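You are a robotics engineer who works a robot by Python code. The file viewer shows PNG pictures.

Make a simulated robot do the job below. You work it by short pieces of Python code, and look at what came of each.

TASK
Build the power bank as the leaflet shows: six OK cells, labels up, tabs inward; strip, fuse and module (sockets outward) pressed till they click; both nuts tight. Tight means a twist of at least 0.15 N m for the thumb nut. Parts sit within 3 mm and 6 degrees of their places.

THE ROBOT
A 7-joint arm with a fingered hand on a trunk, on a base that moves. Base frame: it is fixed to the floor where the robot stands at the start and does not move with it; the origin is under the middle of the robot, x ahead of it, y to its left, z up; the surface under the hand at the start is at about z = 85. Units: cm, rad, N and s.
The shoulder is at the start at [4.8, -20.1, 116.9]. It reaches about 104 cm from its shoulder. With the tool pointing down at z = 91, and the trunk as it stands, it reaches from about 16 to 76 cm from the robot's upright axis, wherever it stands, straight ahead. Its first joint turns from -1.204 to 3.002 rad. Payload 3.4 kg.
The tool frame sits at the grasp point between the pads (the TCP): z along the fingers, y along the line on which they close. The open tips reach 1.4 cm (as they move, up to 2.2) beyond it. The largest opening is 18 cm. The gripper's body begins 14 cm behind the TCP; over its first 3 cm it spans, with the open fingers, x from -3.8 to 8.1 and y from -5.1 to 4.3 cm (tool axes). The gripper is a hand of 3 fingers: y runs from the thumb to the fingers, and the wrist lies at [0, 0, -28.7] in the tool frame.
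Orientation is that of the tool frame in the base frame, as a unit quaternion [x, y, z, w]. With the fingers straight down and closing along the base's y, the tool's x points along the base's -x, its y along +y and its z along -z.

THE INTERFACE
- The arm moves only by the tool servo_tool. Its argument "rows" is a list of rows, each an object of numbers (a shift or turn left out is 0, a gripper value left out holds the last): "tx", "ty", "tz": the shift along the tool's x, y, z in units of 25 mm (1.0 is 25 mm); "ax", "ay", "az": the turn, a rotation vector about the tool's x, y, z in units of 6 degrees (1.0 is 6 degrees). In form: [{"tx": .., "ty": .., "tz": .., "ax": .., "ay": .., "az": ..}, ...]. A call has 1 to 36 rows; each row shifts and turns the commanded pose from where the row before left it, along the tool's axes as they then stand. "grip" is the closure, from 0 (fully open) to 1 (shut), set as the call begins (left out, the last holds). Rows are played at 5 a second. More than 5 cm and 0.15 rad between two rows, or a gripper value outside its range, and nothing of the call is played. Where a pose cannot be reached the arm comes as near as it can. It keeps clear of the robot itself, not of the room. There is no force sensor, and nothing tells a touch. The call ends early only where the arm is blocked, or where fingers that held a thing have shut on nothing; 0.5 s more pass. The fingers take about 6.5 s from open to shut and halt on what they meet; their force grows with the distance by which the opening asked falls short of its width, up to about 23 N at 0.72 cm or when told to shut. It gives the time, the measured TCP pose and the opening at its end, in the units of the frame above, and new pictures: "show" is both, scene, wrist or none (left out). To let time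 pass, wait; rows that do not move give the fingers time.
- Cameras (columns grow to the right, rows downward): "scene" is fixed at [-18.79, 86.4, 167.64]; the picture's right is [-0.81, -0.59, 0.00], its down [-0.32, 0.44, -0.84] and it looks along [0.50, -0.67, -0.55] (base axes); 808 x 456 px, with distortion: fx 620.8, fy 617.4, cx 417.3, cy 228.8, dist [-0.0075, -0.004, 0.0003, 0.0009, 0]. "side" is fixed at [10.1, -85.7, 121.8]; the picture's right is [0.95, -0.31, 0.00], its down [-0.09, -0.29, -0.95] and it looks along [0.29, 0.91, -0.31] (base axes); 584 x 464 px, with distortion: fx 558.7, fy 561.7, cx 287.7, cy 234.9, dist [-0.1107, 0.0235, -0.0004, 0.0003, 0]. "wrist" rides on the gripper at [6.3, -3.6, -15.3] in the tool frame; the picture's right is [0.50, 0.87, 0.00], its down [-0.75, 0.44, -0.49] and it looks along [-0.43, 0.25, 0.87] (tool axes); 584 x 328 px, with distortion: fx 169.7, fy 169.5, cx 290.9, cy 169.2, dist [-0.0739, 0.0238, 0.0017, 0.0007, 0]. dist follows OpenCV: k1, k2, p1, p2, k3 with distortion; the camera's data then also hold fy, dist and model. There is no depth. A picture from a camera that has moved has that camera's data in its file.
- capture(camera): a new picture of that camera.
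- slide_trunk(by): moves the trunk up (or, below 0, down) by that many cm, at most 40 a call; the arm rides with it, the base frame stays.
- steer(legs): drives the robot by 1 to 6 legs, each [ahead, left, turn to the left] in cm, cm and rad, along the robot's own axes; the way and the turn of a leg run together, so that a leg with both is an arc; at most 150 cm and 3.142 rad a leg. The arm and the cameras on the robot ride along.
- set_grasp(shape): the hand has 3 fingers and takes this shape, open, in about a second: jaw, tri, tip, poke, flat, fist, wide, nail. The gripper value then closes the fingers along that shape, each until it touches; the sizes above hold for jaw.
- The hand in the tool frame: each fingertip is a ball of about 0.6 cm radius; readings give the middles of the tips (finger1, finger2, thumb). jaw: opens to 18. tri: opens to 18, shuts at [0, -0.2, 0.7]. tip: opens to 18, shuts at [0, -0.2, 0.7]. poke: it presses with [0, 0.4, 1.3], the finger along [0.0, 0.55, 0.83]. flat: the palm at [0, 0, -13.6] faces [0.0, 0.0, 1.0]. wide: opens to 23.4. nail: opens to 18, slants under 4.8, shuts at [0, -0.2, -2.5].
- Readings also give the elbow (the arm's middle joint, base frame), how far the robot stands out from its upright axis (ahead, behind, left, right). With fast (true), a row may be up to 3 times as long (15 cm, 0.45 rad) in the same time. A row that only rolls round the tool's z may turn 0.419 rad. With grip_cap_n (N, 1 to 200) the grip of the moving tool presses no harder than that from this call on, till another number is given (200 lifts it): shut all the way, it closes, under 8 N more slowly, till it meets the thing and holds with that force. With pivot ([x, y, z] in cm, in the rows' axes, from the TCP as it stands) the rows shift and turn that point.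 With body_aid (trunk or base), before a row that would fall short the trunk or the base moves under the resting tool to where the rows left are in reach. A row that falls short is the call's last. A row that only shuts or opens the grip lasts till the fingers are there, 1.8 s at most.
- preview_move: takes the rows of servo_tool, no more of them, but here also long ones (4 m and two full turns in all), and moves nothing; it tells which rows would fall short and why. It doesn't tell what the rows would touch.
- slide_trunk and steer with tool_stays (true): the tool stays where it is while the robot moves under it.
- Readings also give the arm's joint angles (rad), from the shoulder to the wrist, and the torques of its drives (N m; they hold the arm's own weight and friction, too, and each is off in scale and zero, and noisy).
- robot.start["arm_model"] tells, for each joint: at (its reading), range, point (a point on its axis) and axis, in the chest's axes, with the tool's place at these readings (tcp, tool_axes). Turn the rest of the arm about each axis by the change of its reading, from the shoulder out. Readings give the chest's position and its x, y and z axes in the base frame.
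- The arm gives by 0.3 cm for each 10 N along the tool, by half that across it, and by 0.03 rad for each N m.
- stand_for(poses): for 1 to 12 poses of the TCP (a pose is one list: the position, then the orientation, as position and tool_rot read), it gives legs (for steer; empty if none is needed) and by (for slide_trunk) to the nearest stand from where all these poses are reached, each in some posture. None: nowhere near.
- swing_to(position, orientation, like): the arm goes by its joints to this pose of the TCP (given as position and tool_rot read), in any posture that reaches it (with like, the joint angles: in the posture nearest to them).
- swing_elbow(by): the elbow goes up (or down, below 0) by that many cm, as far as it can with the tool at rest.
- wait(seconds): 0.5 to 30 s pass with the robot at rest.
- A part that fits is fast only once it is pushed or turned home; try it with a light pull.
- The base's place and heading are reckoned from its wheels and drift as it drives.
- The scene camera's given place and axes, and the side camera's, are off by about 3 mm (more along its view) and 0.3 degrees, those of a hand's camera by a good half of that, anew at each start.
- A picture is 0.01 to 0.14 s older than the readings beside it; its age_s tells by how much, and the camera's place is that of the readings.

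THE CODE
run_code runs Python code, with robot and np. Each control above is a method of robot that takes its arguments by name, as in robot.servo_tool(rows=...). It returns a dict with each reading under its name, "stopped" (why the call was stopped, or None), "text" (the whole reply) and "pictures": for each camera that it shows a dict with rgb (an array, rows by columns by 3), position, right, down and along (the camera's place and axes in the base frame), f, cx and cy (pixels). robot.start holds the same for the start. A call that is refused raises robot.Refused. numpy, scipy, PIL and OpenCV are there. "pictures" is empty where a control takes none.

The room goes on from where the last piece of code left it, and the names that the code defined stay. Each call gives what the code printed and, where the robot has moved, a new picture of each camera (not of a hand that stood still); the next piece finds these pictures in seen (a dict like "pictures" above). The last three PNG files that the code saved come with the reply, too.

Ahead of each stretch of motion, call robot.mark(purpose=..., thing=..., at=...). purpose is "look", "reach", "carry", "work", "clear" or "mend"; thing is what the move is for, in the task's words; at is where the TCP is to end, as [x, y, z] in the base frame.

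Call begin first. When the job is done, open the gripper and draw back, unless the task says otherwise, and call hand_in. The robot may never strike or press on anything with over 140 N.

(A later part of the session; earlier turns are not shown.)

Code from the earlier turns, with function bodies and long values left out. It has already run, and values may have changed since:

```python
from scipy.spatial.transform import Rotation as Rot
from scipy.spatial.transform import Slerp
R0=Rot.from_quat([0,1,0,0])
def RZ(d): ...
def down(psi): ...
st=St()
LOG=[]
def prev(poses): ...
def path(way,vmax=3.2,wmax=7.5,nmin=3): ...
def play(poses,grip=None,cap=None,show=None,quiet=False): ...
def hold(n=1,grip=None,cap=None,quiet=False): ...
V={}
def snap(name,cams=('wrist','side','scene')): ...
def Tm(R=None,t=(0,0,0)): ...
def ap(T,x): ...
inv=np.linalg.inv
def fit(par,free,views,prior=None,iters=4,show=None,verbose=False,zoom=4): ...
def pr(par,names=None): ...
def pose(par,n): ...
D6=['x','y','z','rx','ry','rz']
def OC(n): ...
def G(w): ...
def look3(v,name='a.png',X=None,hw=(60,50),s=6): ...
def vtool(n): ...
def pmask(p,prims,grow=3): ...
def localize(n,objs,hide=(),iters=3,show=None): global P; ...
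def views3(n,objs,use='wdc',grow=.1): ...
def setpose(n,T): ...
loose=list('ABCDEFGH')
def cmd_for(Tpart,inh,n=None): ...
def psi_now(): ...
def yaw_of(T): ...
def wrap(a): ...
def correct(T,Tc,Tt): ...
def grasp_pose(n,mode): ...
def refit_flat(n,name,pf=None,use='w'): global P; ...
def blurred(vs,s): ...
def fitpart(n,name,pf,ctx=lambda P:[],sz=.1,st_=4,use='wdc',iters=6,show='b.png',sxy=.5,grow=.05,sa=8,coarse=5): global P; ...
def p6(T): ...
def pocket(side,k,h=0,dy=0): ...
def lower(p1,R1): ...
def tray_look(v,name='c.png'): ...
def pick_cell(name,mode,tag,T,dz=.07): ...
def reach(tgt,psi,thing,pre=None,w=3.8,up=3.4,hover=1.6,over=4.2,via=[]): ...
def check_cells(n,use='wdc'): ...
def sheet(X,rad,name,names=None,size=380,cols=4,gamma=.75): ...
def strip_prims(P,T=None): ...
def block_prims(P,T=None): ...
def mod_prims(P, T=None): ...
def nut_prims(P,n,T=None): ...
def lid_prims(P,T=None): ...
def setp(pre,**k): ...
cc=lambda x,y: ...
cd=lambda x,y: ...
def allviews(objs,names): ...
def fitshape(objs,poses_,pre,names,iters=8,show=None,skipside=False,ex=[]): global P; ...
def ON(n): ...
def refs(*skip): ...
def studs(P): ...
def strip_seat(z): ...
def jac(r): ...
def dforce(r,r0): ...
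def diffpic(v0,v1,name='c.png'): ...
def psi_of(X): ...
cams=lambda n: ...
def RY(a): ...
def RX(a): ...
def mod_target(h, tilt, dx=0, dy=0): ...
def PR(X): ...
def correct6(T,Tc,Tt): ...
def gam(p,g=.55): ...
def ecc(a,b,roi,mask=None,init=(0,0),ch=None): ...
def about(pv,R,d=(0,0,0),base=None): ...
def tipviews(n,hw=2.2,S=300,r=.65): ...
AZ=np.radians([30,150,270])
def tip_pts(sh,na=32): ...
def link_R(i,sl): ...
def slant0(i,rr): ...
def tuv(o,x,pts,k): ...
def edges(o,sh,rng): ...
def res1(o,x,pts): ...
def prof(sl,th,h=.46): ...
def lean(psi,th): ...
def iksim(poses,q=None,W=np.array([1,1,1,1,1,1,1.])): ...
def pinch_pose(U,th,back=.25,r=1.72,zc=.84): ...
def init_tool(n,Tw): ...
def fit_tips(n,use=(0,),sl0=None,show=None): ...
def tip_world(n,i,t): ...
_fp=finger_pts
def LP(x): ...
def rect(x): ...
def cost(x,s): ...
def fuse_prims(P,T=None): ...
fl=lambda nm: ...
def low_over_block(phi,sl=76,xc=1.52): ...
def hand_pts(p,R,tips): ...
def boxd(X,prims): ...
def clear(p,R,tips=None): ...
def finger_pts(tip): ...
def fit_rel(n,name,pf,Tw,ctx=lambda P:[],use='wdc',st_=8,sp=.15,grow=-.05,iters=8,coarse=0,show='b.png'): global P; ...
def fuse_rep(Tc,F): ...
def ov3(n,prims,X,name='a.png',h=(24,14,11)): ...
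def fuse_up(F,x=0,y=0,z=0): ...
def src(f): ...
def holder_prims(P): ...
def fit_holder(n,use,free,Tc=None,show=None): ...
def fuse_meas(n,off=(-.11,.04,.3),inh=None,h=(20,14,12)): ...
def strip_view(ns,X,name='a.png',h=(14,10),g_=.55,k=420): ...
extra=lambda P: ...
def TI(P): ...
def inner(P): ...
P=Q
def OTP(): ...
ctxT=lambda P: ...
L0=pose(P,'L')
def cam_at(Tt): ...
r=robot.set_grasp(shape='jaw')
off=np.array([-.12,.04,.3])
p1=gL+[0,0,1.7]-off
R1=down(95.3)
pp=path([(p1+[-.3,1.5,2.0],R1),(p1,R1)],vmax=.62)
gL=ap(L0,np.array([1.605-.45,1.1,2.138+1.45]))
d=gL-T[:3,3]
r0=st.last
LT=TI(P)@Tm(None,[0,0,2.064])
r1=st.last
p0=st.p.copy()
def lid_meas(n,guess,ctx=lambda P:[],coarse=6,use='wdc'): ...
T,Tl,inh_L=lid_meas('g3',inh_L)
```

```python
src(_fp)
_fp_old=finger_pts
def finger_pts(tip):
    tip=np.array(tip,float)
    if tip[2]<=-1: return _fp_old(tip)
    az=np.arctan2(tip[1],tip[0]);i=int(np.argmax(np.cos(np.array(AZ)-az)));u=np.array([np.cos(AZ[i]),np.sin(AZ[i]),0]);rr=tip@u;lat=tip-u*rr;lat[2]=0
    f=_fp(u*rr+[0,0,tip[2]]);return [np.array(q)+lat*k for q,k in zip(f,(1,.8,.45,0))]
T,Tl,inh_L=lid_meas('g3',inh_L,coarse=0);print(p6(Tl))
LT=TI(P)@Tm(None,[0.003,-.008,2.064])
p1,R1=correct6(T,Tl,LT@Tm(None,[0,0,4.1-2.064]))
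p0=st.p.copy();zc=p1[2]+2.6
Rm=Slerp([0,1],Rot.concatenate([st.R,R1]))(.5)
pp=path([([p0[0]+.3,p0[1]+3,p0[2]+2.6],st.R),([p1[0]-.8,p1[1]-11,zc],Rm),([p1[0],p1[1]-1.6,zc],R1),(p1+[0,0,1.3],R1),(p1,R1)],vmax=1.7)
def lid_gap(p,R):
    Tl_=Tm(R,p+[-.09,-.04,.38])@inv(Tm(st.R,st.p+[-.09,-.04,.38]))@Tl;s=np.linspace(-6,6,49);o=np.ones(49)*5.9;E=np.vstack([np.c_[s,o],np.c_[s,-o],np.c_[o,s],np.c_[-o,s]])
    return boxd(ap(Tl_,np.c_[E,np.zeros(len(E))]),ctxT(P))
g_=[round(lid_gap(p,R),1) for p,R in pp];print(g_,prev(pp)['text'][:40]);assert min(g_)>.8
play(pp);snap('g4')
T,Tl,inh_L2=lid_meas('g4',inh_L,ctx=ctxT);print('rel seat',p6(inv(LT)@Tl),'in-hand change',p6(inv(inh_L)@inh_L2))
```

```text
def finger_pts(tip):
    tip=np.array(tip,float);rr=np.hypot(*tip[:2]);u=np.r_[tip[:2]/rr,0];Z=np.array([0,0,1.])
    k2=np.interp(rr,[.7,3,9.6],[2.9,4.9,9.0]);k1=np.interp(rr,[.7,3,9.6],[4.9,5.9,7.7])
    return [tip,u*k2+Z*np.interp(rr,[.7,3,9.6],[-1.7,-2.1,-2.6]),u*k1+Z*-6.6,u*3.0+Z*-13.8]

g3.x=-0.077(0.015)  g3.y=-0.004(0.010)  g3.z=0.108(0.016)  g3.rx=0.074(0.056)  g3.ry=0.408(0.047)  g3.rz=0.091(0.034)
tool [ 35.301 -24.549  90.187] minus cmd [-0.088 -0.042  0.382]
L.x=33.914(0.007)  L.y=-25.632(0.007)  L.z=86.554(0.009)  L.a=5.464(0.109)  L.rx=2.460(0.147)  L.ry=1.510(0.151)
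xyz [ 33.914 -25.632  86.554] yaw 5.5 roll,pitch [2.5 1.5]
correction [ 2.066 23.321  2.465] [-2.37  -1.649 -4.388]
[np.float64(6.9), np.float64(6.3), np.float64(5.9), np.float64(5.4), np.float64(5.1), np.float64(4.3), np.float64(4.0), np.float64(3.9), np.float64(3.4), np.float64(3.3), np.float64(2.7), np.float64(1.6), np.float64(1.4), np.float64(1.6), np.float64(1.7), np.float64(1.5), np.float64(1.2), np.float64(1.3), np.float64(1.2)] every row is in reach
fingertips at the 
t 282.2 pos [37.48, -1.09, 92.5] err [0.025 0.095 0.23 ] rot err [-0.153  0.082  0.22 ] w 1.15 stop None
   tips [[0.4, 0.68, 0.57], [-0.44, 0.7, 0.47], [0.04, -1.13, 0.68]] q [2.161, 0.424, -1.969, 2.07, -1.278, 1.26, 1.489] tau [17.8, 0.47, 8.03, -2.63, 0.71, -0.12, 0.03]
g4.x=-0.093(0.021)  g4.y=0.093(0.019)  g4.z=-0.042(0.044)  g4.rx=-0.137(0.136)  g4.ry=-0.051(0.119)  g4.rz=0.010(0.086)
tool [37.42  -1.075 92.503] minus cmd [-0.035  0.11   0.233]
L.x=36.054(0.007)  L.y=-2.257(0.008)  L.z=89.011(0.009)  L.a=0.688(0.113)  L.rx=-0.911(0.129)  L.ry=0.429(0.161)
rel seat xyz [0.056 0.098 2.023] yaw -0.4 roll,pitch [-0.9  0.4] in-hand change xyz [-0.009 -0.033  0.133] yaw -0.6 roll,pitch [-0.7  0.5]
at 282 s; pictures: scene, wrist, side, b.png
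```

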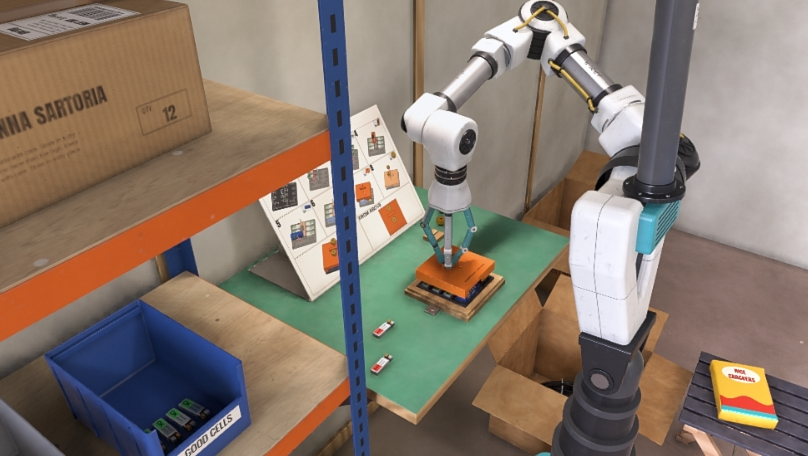

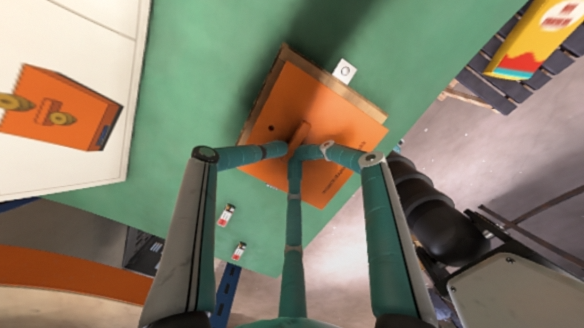

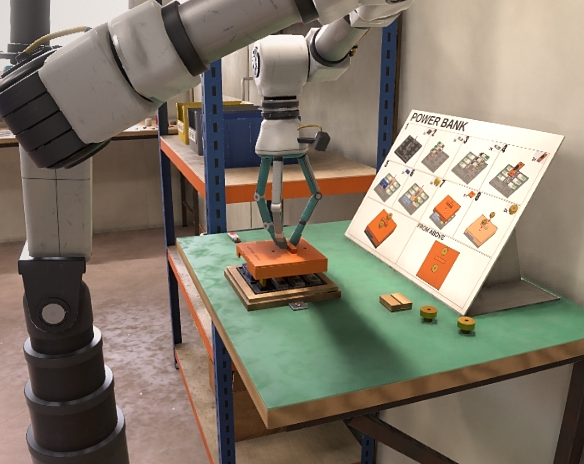

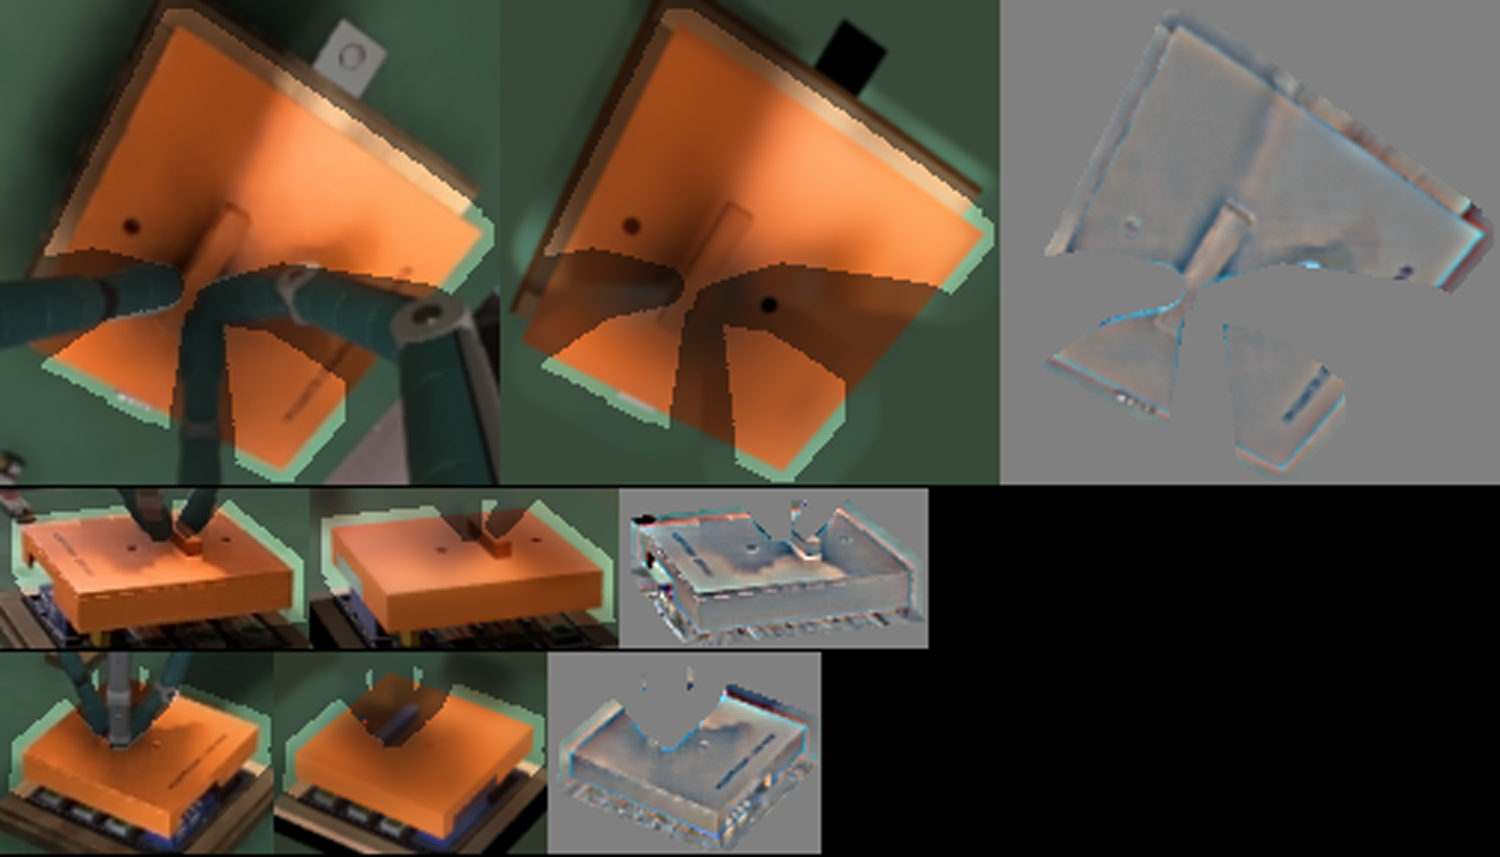

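```python
def holes(Tl): return ap(inv(LT)@Tl,np.array([[1.614+s*2.793,0,1.9] for s in(-1,1)]))-np.array([[1.614+s*2.793,0,-2.064] for s in(-1,1)])
Tl_all=Tl.copy();print(holes(Tl))
res_={}
for use in('dc','w'):
    setpose('L',Tl_all);res_[use]=fitpart('g4','L',lid_prims,ctx=ctxT,sz=.4,st_=8,coarse=0,use=use,show=None);print(use,holes(res_[use]),p6(inv(LT)@res_[use]))
def joint_lid(n,show='b.png'):
    global P
    allp=lambda P:lid_prims(P)+ctxT(P)
    vs=views3(n,[(allp,['L'])],'wdc',.08)
    for vw in vs: vw['astep']={'L':.5,n:.15}
    vs+=views3(n,[OC(c) for c in loose],'w')
    ks=[n+'.'+k for k in D6]
    P=fit(P,ks+['L.'+k for k in('x','y','z','a','rx','ry')],vs,lambda P:[P[k]/(.15,.3)[i//3] for i,k in enumerate(ks)],iters=5,show=show);pr(P);return vtool(n),pose(P,'L')
T,Tl=joint_lid('g4');print(T[:3,3]-st.p,holes(Tl),p6(inv(LT)@Tl))
# holes alone, from the two fixed cameras
for k in 'xyz': P['hl.'+k]=0.
hp_=lambda P:lid_prims(P,Tm(None,[P['hl.x'],P['hl.y'],P['hl.z']])@Tl)
vs=views3('g4',[(lambda P:hp_(P)[3:],['hl'])],'wdc',0)
for vw in vs: vw['mask']=vw['mask']*(1-pmask(vw['cam'](P),hp_(P)[3:],3));vw['prims']=hp_
pr(fit(P,['hl.x','hl.y','hl.z'],vs,iters=4))
print({k:round(v,3) for k,v in P.items() if k.startswith('q.')})
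```

```text
[[0.07  0.136 5.995]
 [0.07  0.098 5.953]]
L.x=36.058(0.016)  L.y=-2.206(0.024)  L.z=89.032(0.011)  L.a=0.730(0.245)  L.rx=-0.517(0.200)  L.ry=0.676(0.207)
dc [[0.083 0.172 6.022]
 [0.083 0.138 5.956]] xyz [0.061 0.148 2.044] yaw -0.3 roll,pitch [-0.5  0.7]
L.x=36.047(0.010)  L.y=-2.242(0.011)  L.z=88.949(0.021)  L.a=0.803(0.140)  L.rx=-0.855(0.246)  L.ry=0.290(0.274)
w [[0.059 0.146 5.931]
 [0.059 0.12  5.902]] xyz [0.05  0.112 1.961] yaw -0.3 roll,pitch [-0.9  0.3]
g4.x=-0.086(0.013)  g4.y=0.124(0.012)  g4.z=0.024(0.017)  g4.rx=-0.224(0.063)  g4.ry=-0.051(0.084)  g4.rz=0.053(0.053)  L.x=36.051(0.012)  L.y=-2.216(0.013)  L.z=89.028(0.011)  L.a=0.870(0.095)  L.rx=-0.661(0.108)  L.ry=0.566(0.135)
[-0.028  0.141  0.3  ] [[0.073 0.165 6.015]
 [0.073 0.144 5.96 ]] xyz [0.054 0.139 2.04 ] yaw -0.2 roll,pitch [-0.7  0.6]
hl.x=-0.004(0.012)  hl.y=0.016(0.016)  hl.z=0.022(0.033)
{'q.x0': np.float64(-1.192), 'q.y0': np.float64(-0.015), 'q.x1': np.float64(4.427), 'q.y1': np.float64(-0.002), 'q.r': np.float64(0.235), 'q.r2': np.float64(0.241), 'q.h1': np.float64(4.276), 'q.h': np.float64(5.417)}
at 282 s; pictures: b.png
```

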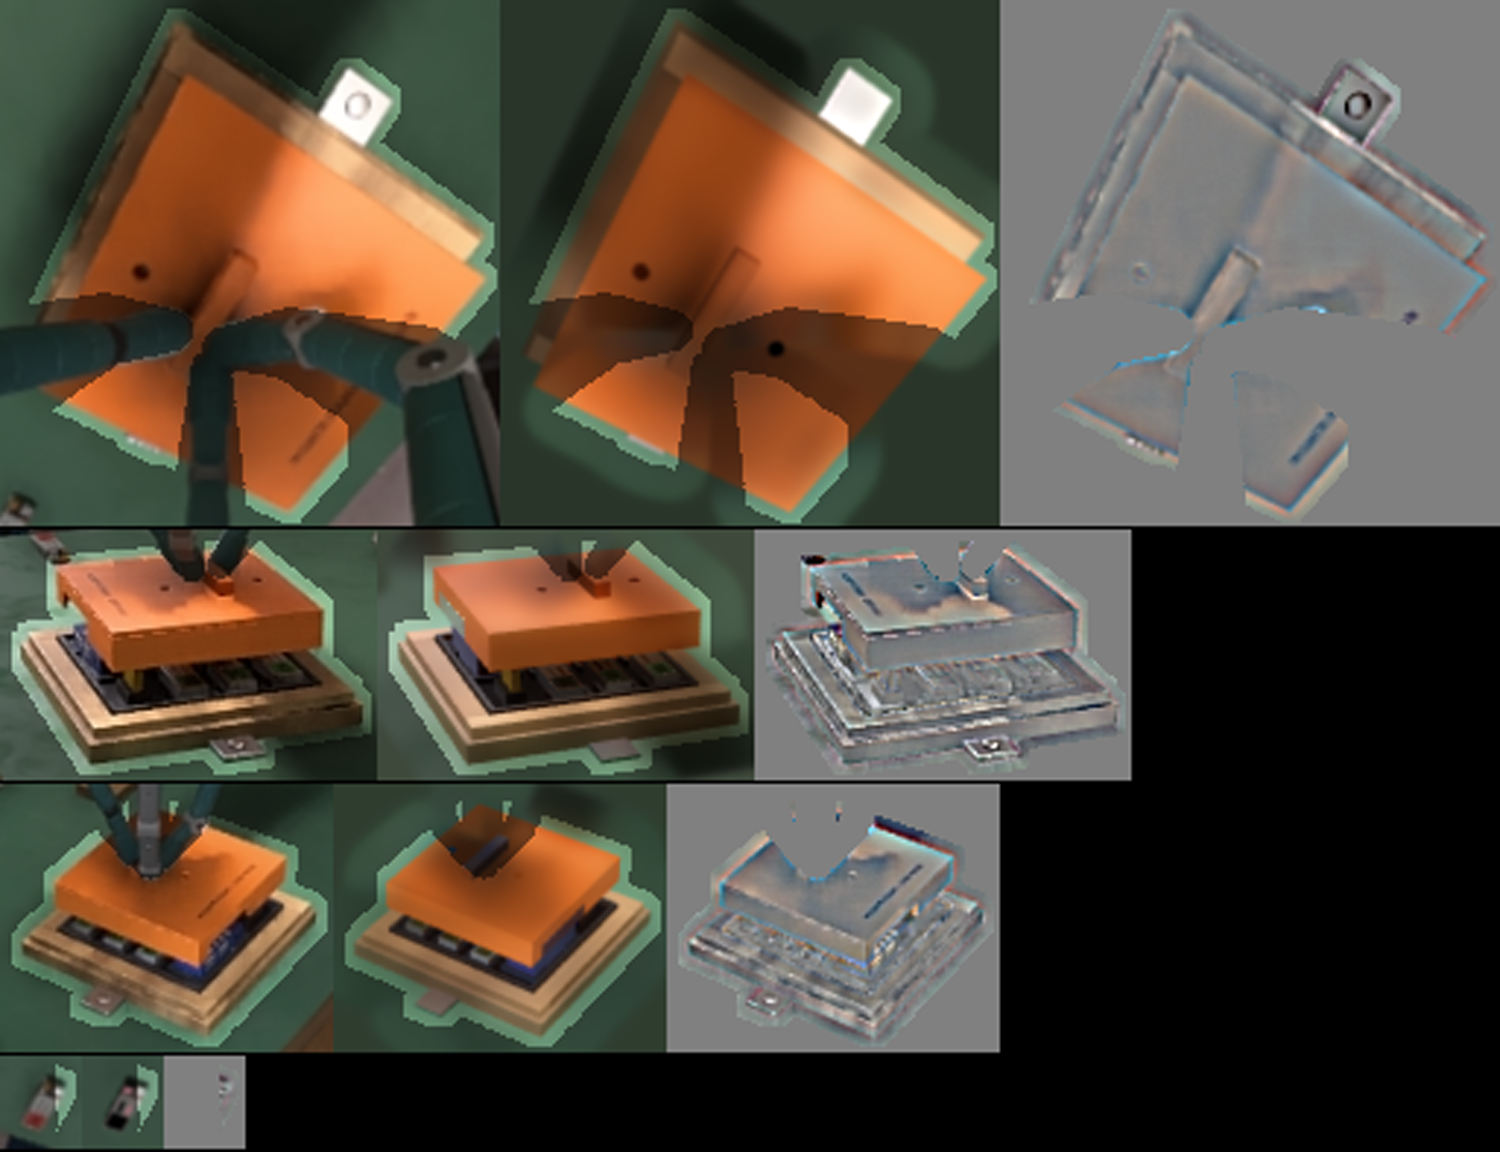

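```python
p1,R1=correct6(T,Tl,LT@Tm(None,[0,0,3.66-2.064]))
r0=st.last;p0=st.p.copy();sl=Slerp([0,1],Rot.concatenate([st.R,R1]))
play([(np.r_[p0[:2]+(p1-p0)[:2]*a,p0[2]+(p1-p0)[2]*b],sl(a)) for a,b in((.4,.15),(.85,.45),(1,.8),(1,1))]);snap('g5');print(100*dforce(st.last,r0))
inh_L=inv(T)@Tl
def lid_meas2(n,off):
    init_tool(n,Tm(st.R,st.p+off));setpose('L',vtool(n)@inh_L)
    T,Tl=joint_lid(n);T,Tl=joint_lid(n);print(T[:3,3]-st.p,holes(Tl),p6(inv(LT)@Tl));return T,Tl
T,Tl=lid_meas2('g5',[-.03,.14,.3])
```

```text
correction [-0.09  -0.176 -0.417] [ 0.671 -0.554  0.205]
t 283.3 pos [37.38, -1.25, 92.12] err [0.015 0.112 0.267] rot err [-0.169 -0.169  0.039] w 1.15 stop None
   tips [[0.4, 0.68, 0.57], [-0.44, 0.7, 0.47], [0.04, -1.13, 0.68]] q [2.157, 0.436, -1.972, 2.093, -1.3, 1.244, 1.504] tau [17.83, 1.08, 8.42, -2.2, 0.65, -0.11, -0.04]
[-0.012 -0.076  0.357]
g5.x=-0.079(0.012)  g5.y=0.137(0.011)  g5.z=-0.020(0.016)  g5.rx=0.116(0.063)  g5.ry=0.001(0.086)  g5.rz=0.066(0.053)  L.x=35.966(0.011)  L.y=-2.392(0.013)  L.z=88.601(0.010)  L.a=0.929(0.098)  L.rx=0.122(0.110)  L.ry=-0.114(0.136)
g5.x=-0.086(0.012)  g5.y=0.143(0.011)  g5.z=-0.020(0.016)  g5.rx=0.043(0.062)  g5.ry=-0.111(0.086)  g5.rz=0.046(0.053)  L.x=35.964(0.011)  L.y=-2.389(0.013)  L.z=88.599(0.010)  L.a=0.915(0.098)  L.rx=0.112(0.111)  L.ry=-0.135(0.137)
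[-0.057  0.079  0.343] [[-0.041 -0.033  5.572]
 [-0.041 -0.049  5.585]] xyz [-0.037 -0.033  1.61 ] yaw -0.2 roll,pitch [ 0.1 -0.1]
at 283 s; pictures: scene, wrist, side, b.png
```

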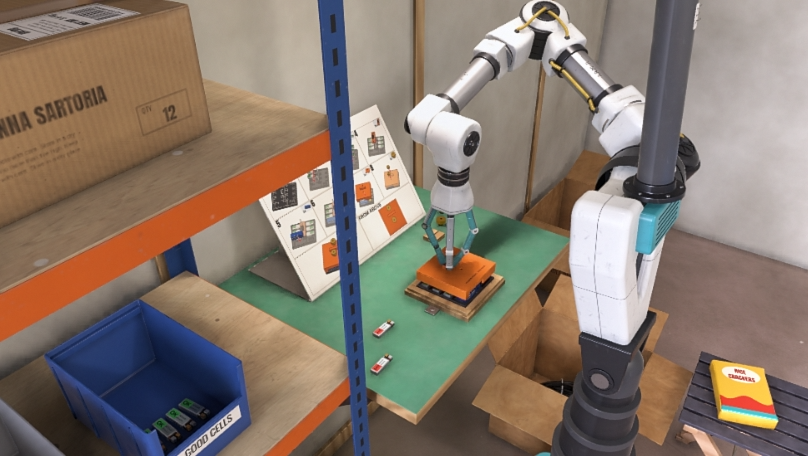

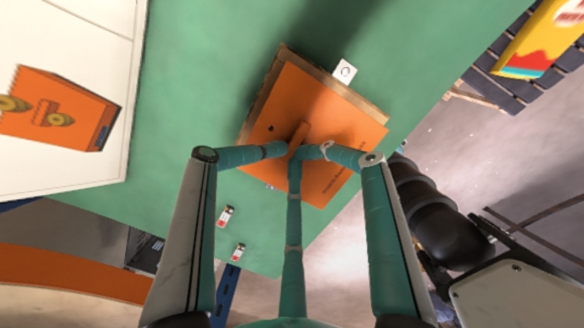

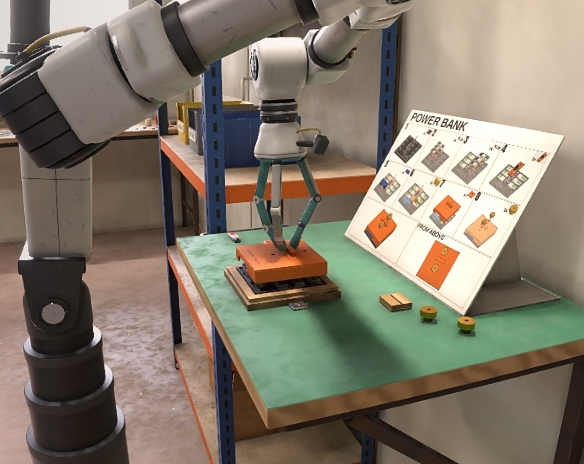

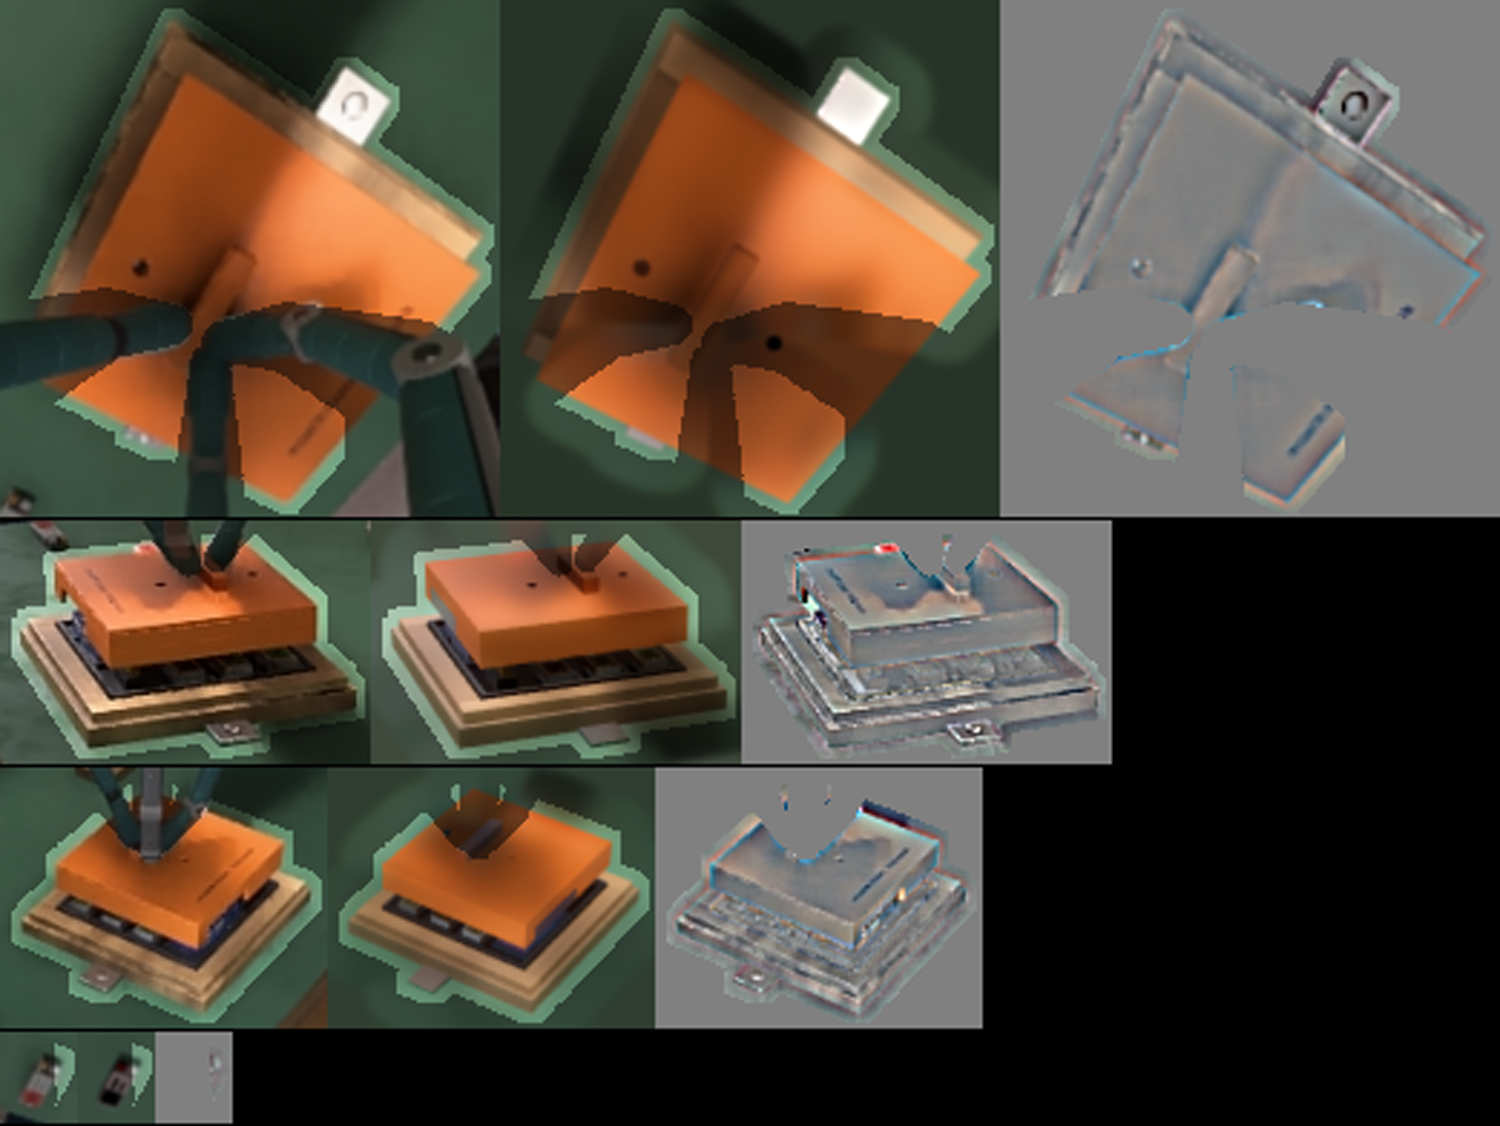

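```python
r0=st.last;p0=st.p.copy()
play([(p0+[.04,.035,-z],RZ(.1)*st.R) for z in (.04,.14,.3,.48,.6)]);snap('g6');print(100*dforce(st.last,r0))
T,Tl=lid_meas2('g6',[-.05,.1,.33])
look3(V['g6'],X=ap(LT,np.array([2,0,3.3])),hw=(50,40),s=8)
```

```text
t 284.6 pos [37.35, -1.16, 91.58] err [-0.055  0.167  0.327] rot err [-0.169 -0.169 -0.061] w 1.15 stop None
   tips [[0.4, 0.68, 0.57], [-0.44, 0.7, 0.47], [0.04, -1.13, 0.68]] q [2.149, 0.429, -1.977, 2.091, -1.312, 1.236, 1.51] tau [17.65, 1.52, 7.77, -2.74, 0.7, -0.12, -0.14]
[ 0.186 -0.046 -0.427]
g6.x=-0.142(0.012)  g6.y=0.111(0.011)  g6.z=0.105(0.016)  g6.rx=0.070(0.057)  g6.ry=0.167(0.087)  g6.rz=0.114(0.045)  L.x=36.007(0.010)  L.y=-2.318(0.013)  L.z=87.962(0.010)  L.a=0.905(0.095)  L.rx=0.122(0.109)  L.ry=-0.008(0.134)
g6.x=-0.127(0.013)  g6.y=0.118(0.011)  g6.z=0.090(0.016)  g6.rx=-0.005(0.056)  g6.ry=0.252(0.091)  g6.rz=0.092(0.051)  L.x=36.016(0.011)  L.y=-2.318(0.013)  L.z=87.955(0.011)  L.a=0.901(0.097)  L.rx=0.076(0.108)  L.ry=-0.004(0.134)
[-0.032  0.128  0.289] [[0.017 0.038 4.931]
 [0.017 0.022 4.931]] xyz [0.017 0.037 0.967] yaw -0.2 roll,pitch [ 0.1 -0. ]
at 285 s; pictures: scene, wrist, side, b.png, a.png
```

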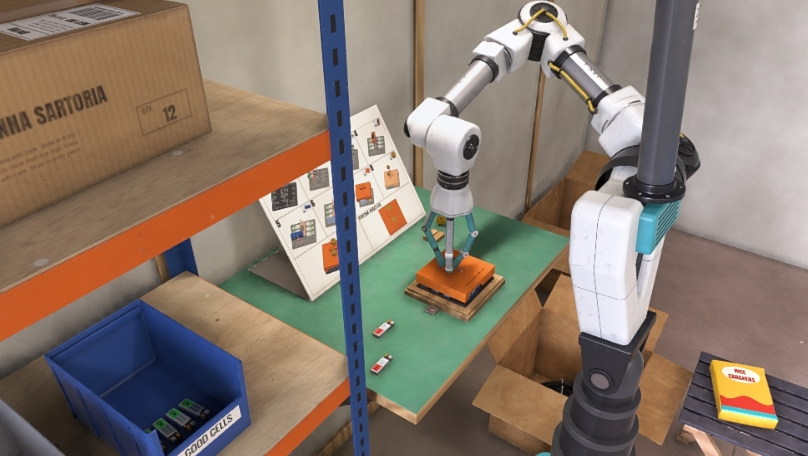

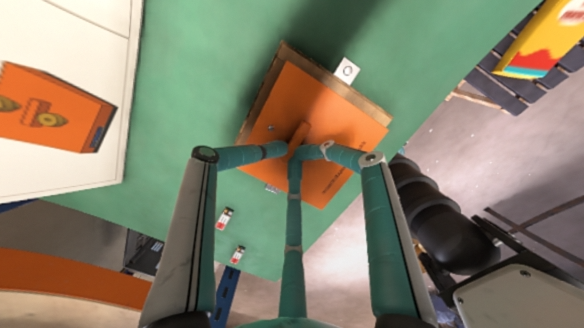

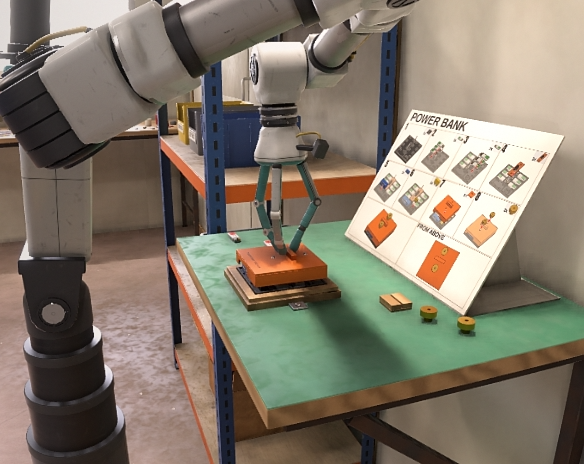

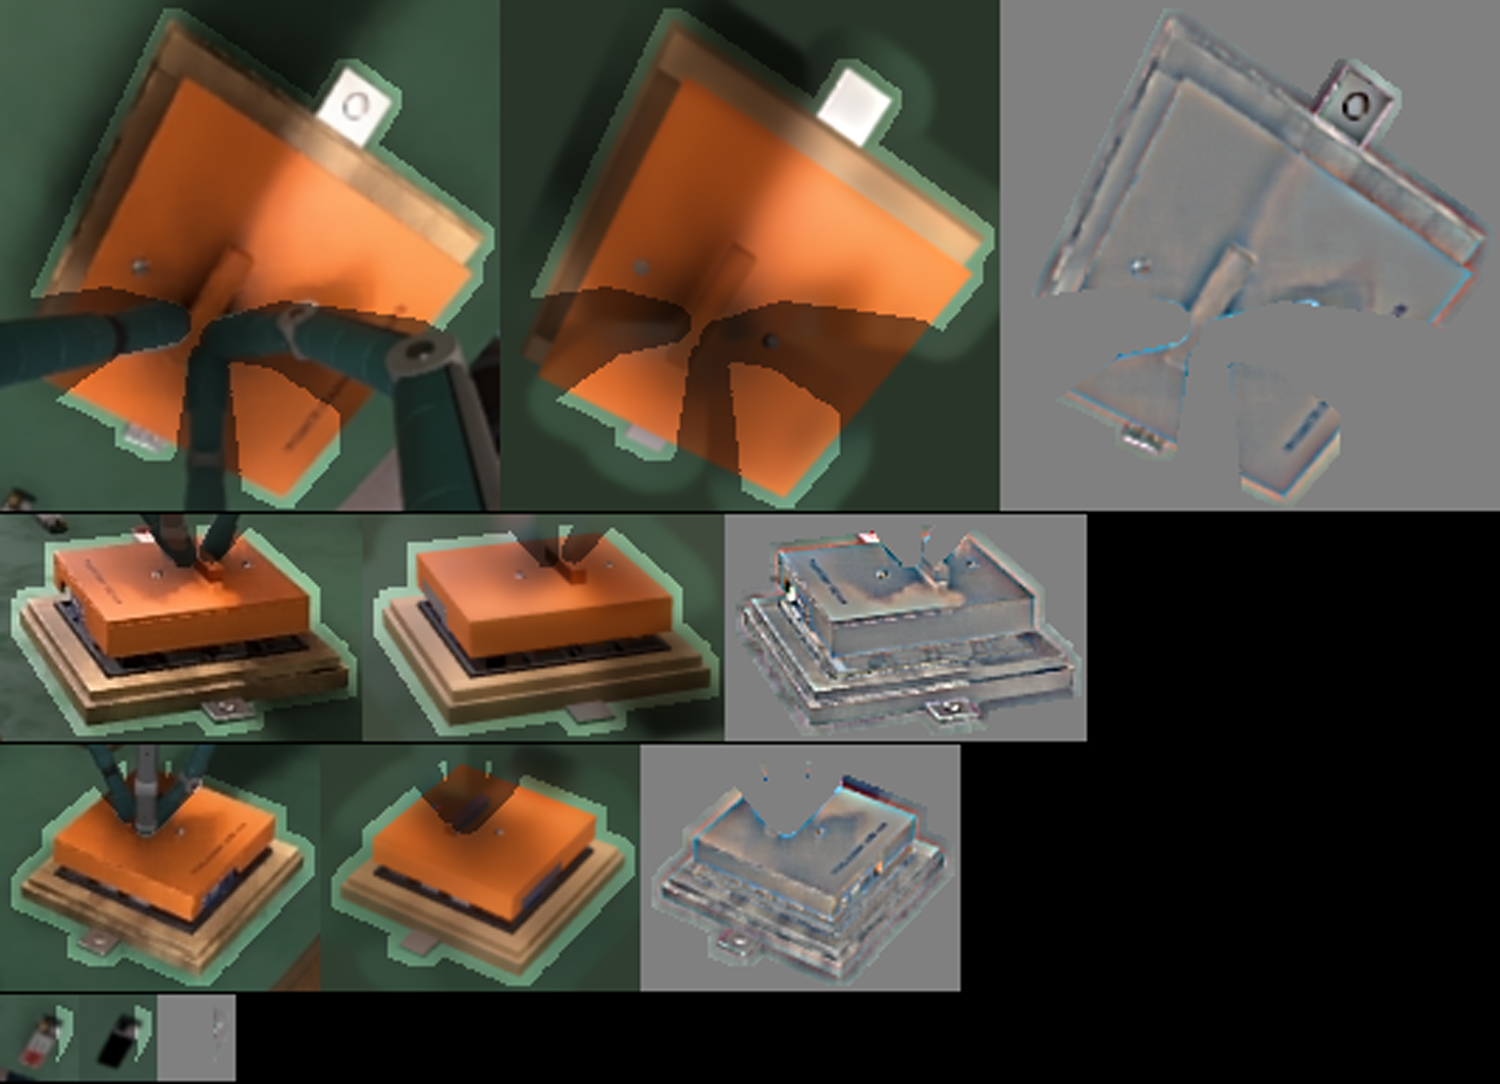

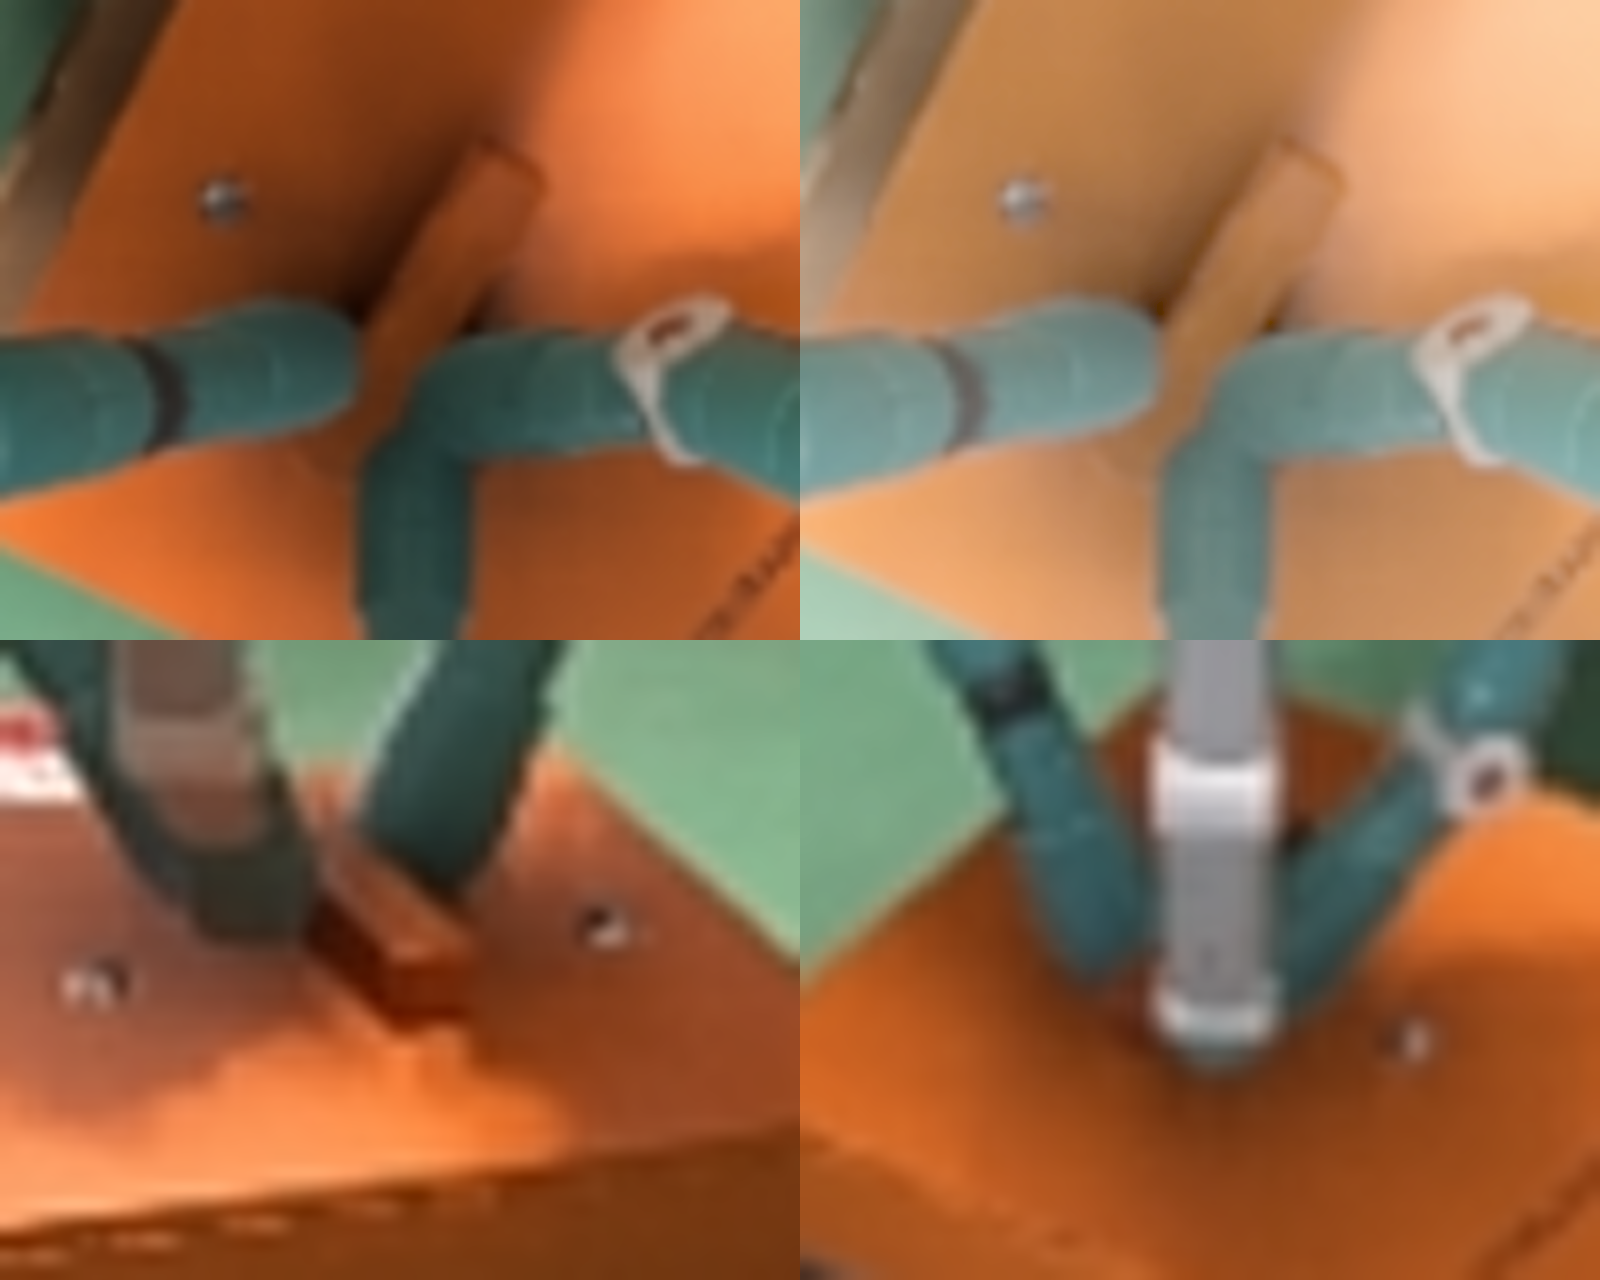

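```python
r0=st.last;p0=st.p.copy()
play([(p0+[-.01,-.02,-z],RZ(.1)*st.R) for z in (.12,.38,.68,.92,1.08,1.17)]);snap('g7');print(100*dforce(st.last,r0))
T,Tl=lid_meas2('g7',[-.05,.1,.48])
look3(V['g7'],X=ap(LT,np.array([2,0,2.3])),hw=(50,40),s=8);tray_look(V['g7'])
```

```text
t 286.0 pos [37.26, -1.2, 90.79] err [-0.135  0.147  0.707] rot err [-0.087 -0.249 -0.158] w 1.16 stop None
   tips [[0.4, 0.68, 0.57], [-0.44, 0.7, 0.47], [0.04, -1.13, 0.68]] q [2.133, 0.424, -1.988, 2.093, -1.333, 1.223, 1.52] tau [16.07, -0.88, 7.51, -2.63, 0.57, -0.48, -0.02]
[-0.241  1.39  -4.07 ]
g7.x=-0.017(0.011)  g7.y=0.030(0.012)  g7.z=0.065(0.018)  g7.rx=-0.054(0.087)  g7.ry=0.126(0.087)  g7.rz=-0.018(0.057)  L.x=36.014(0.010)  L.y=-2.356(0.012)  L.z=87.038(0.012)  L.a=0.964(0.100)  L.rx=-0.260(0.122)  L.ry=-0.143(0.147)
g7.x=-0.012(0.011)  g7.y=0.030(0.012)  g7.z=0.073(0.017)  g7.rx=-0.057(0.084)  g7.ry=0.127(0.085)  g7.rz=0.001(0.056)  L.x=36.018(0.010)  L.y=-2.355(0.012)  L.z=87.042(0.012)  L.a=0.997(0.100)  L.rx=-0.245(0.121)  L.ry=-0.158(0.147)
[-0.022  0.134  0.516] [[0.013 0.01  4.014]
 [0.013 0.002 4.03 ]] xyz [ 0.018 -0.     0.053] yaw -0.1 roll,pitch [-0.2 -0.2]
at 286 s; pictures: scene, wrist, side, b.png, a.png, c.png
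```

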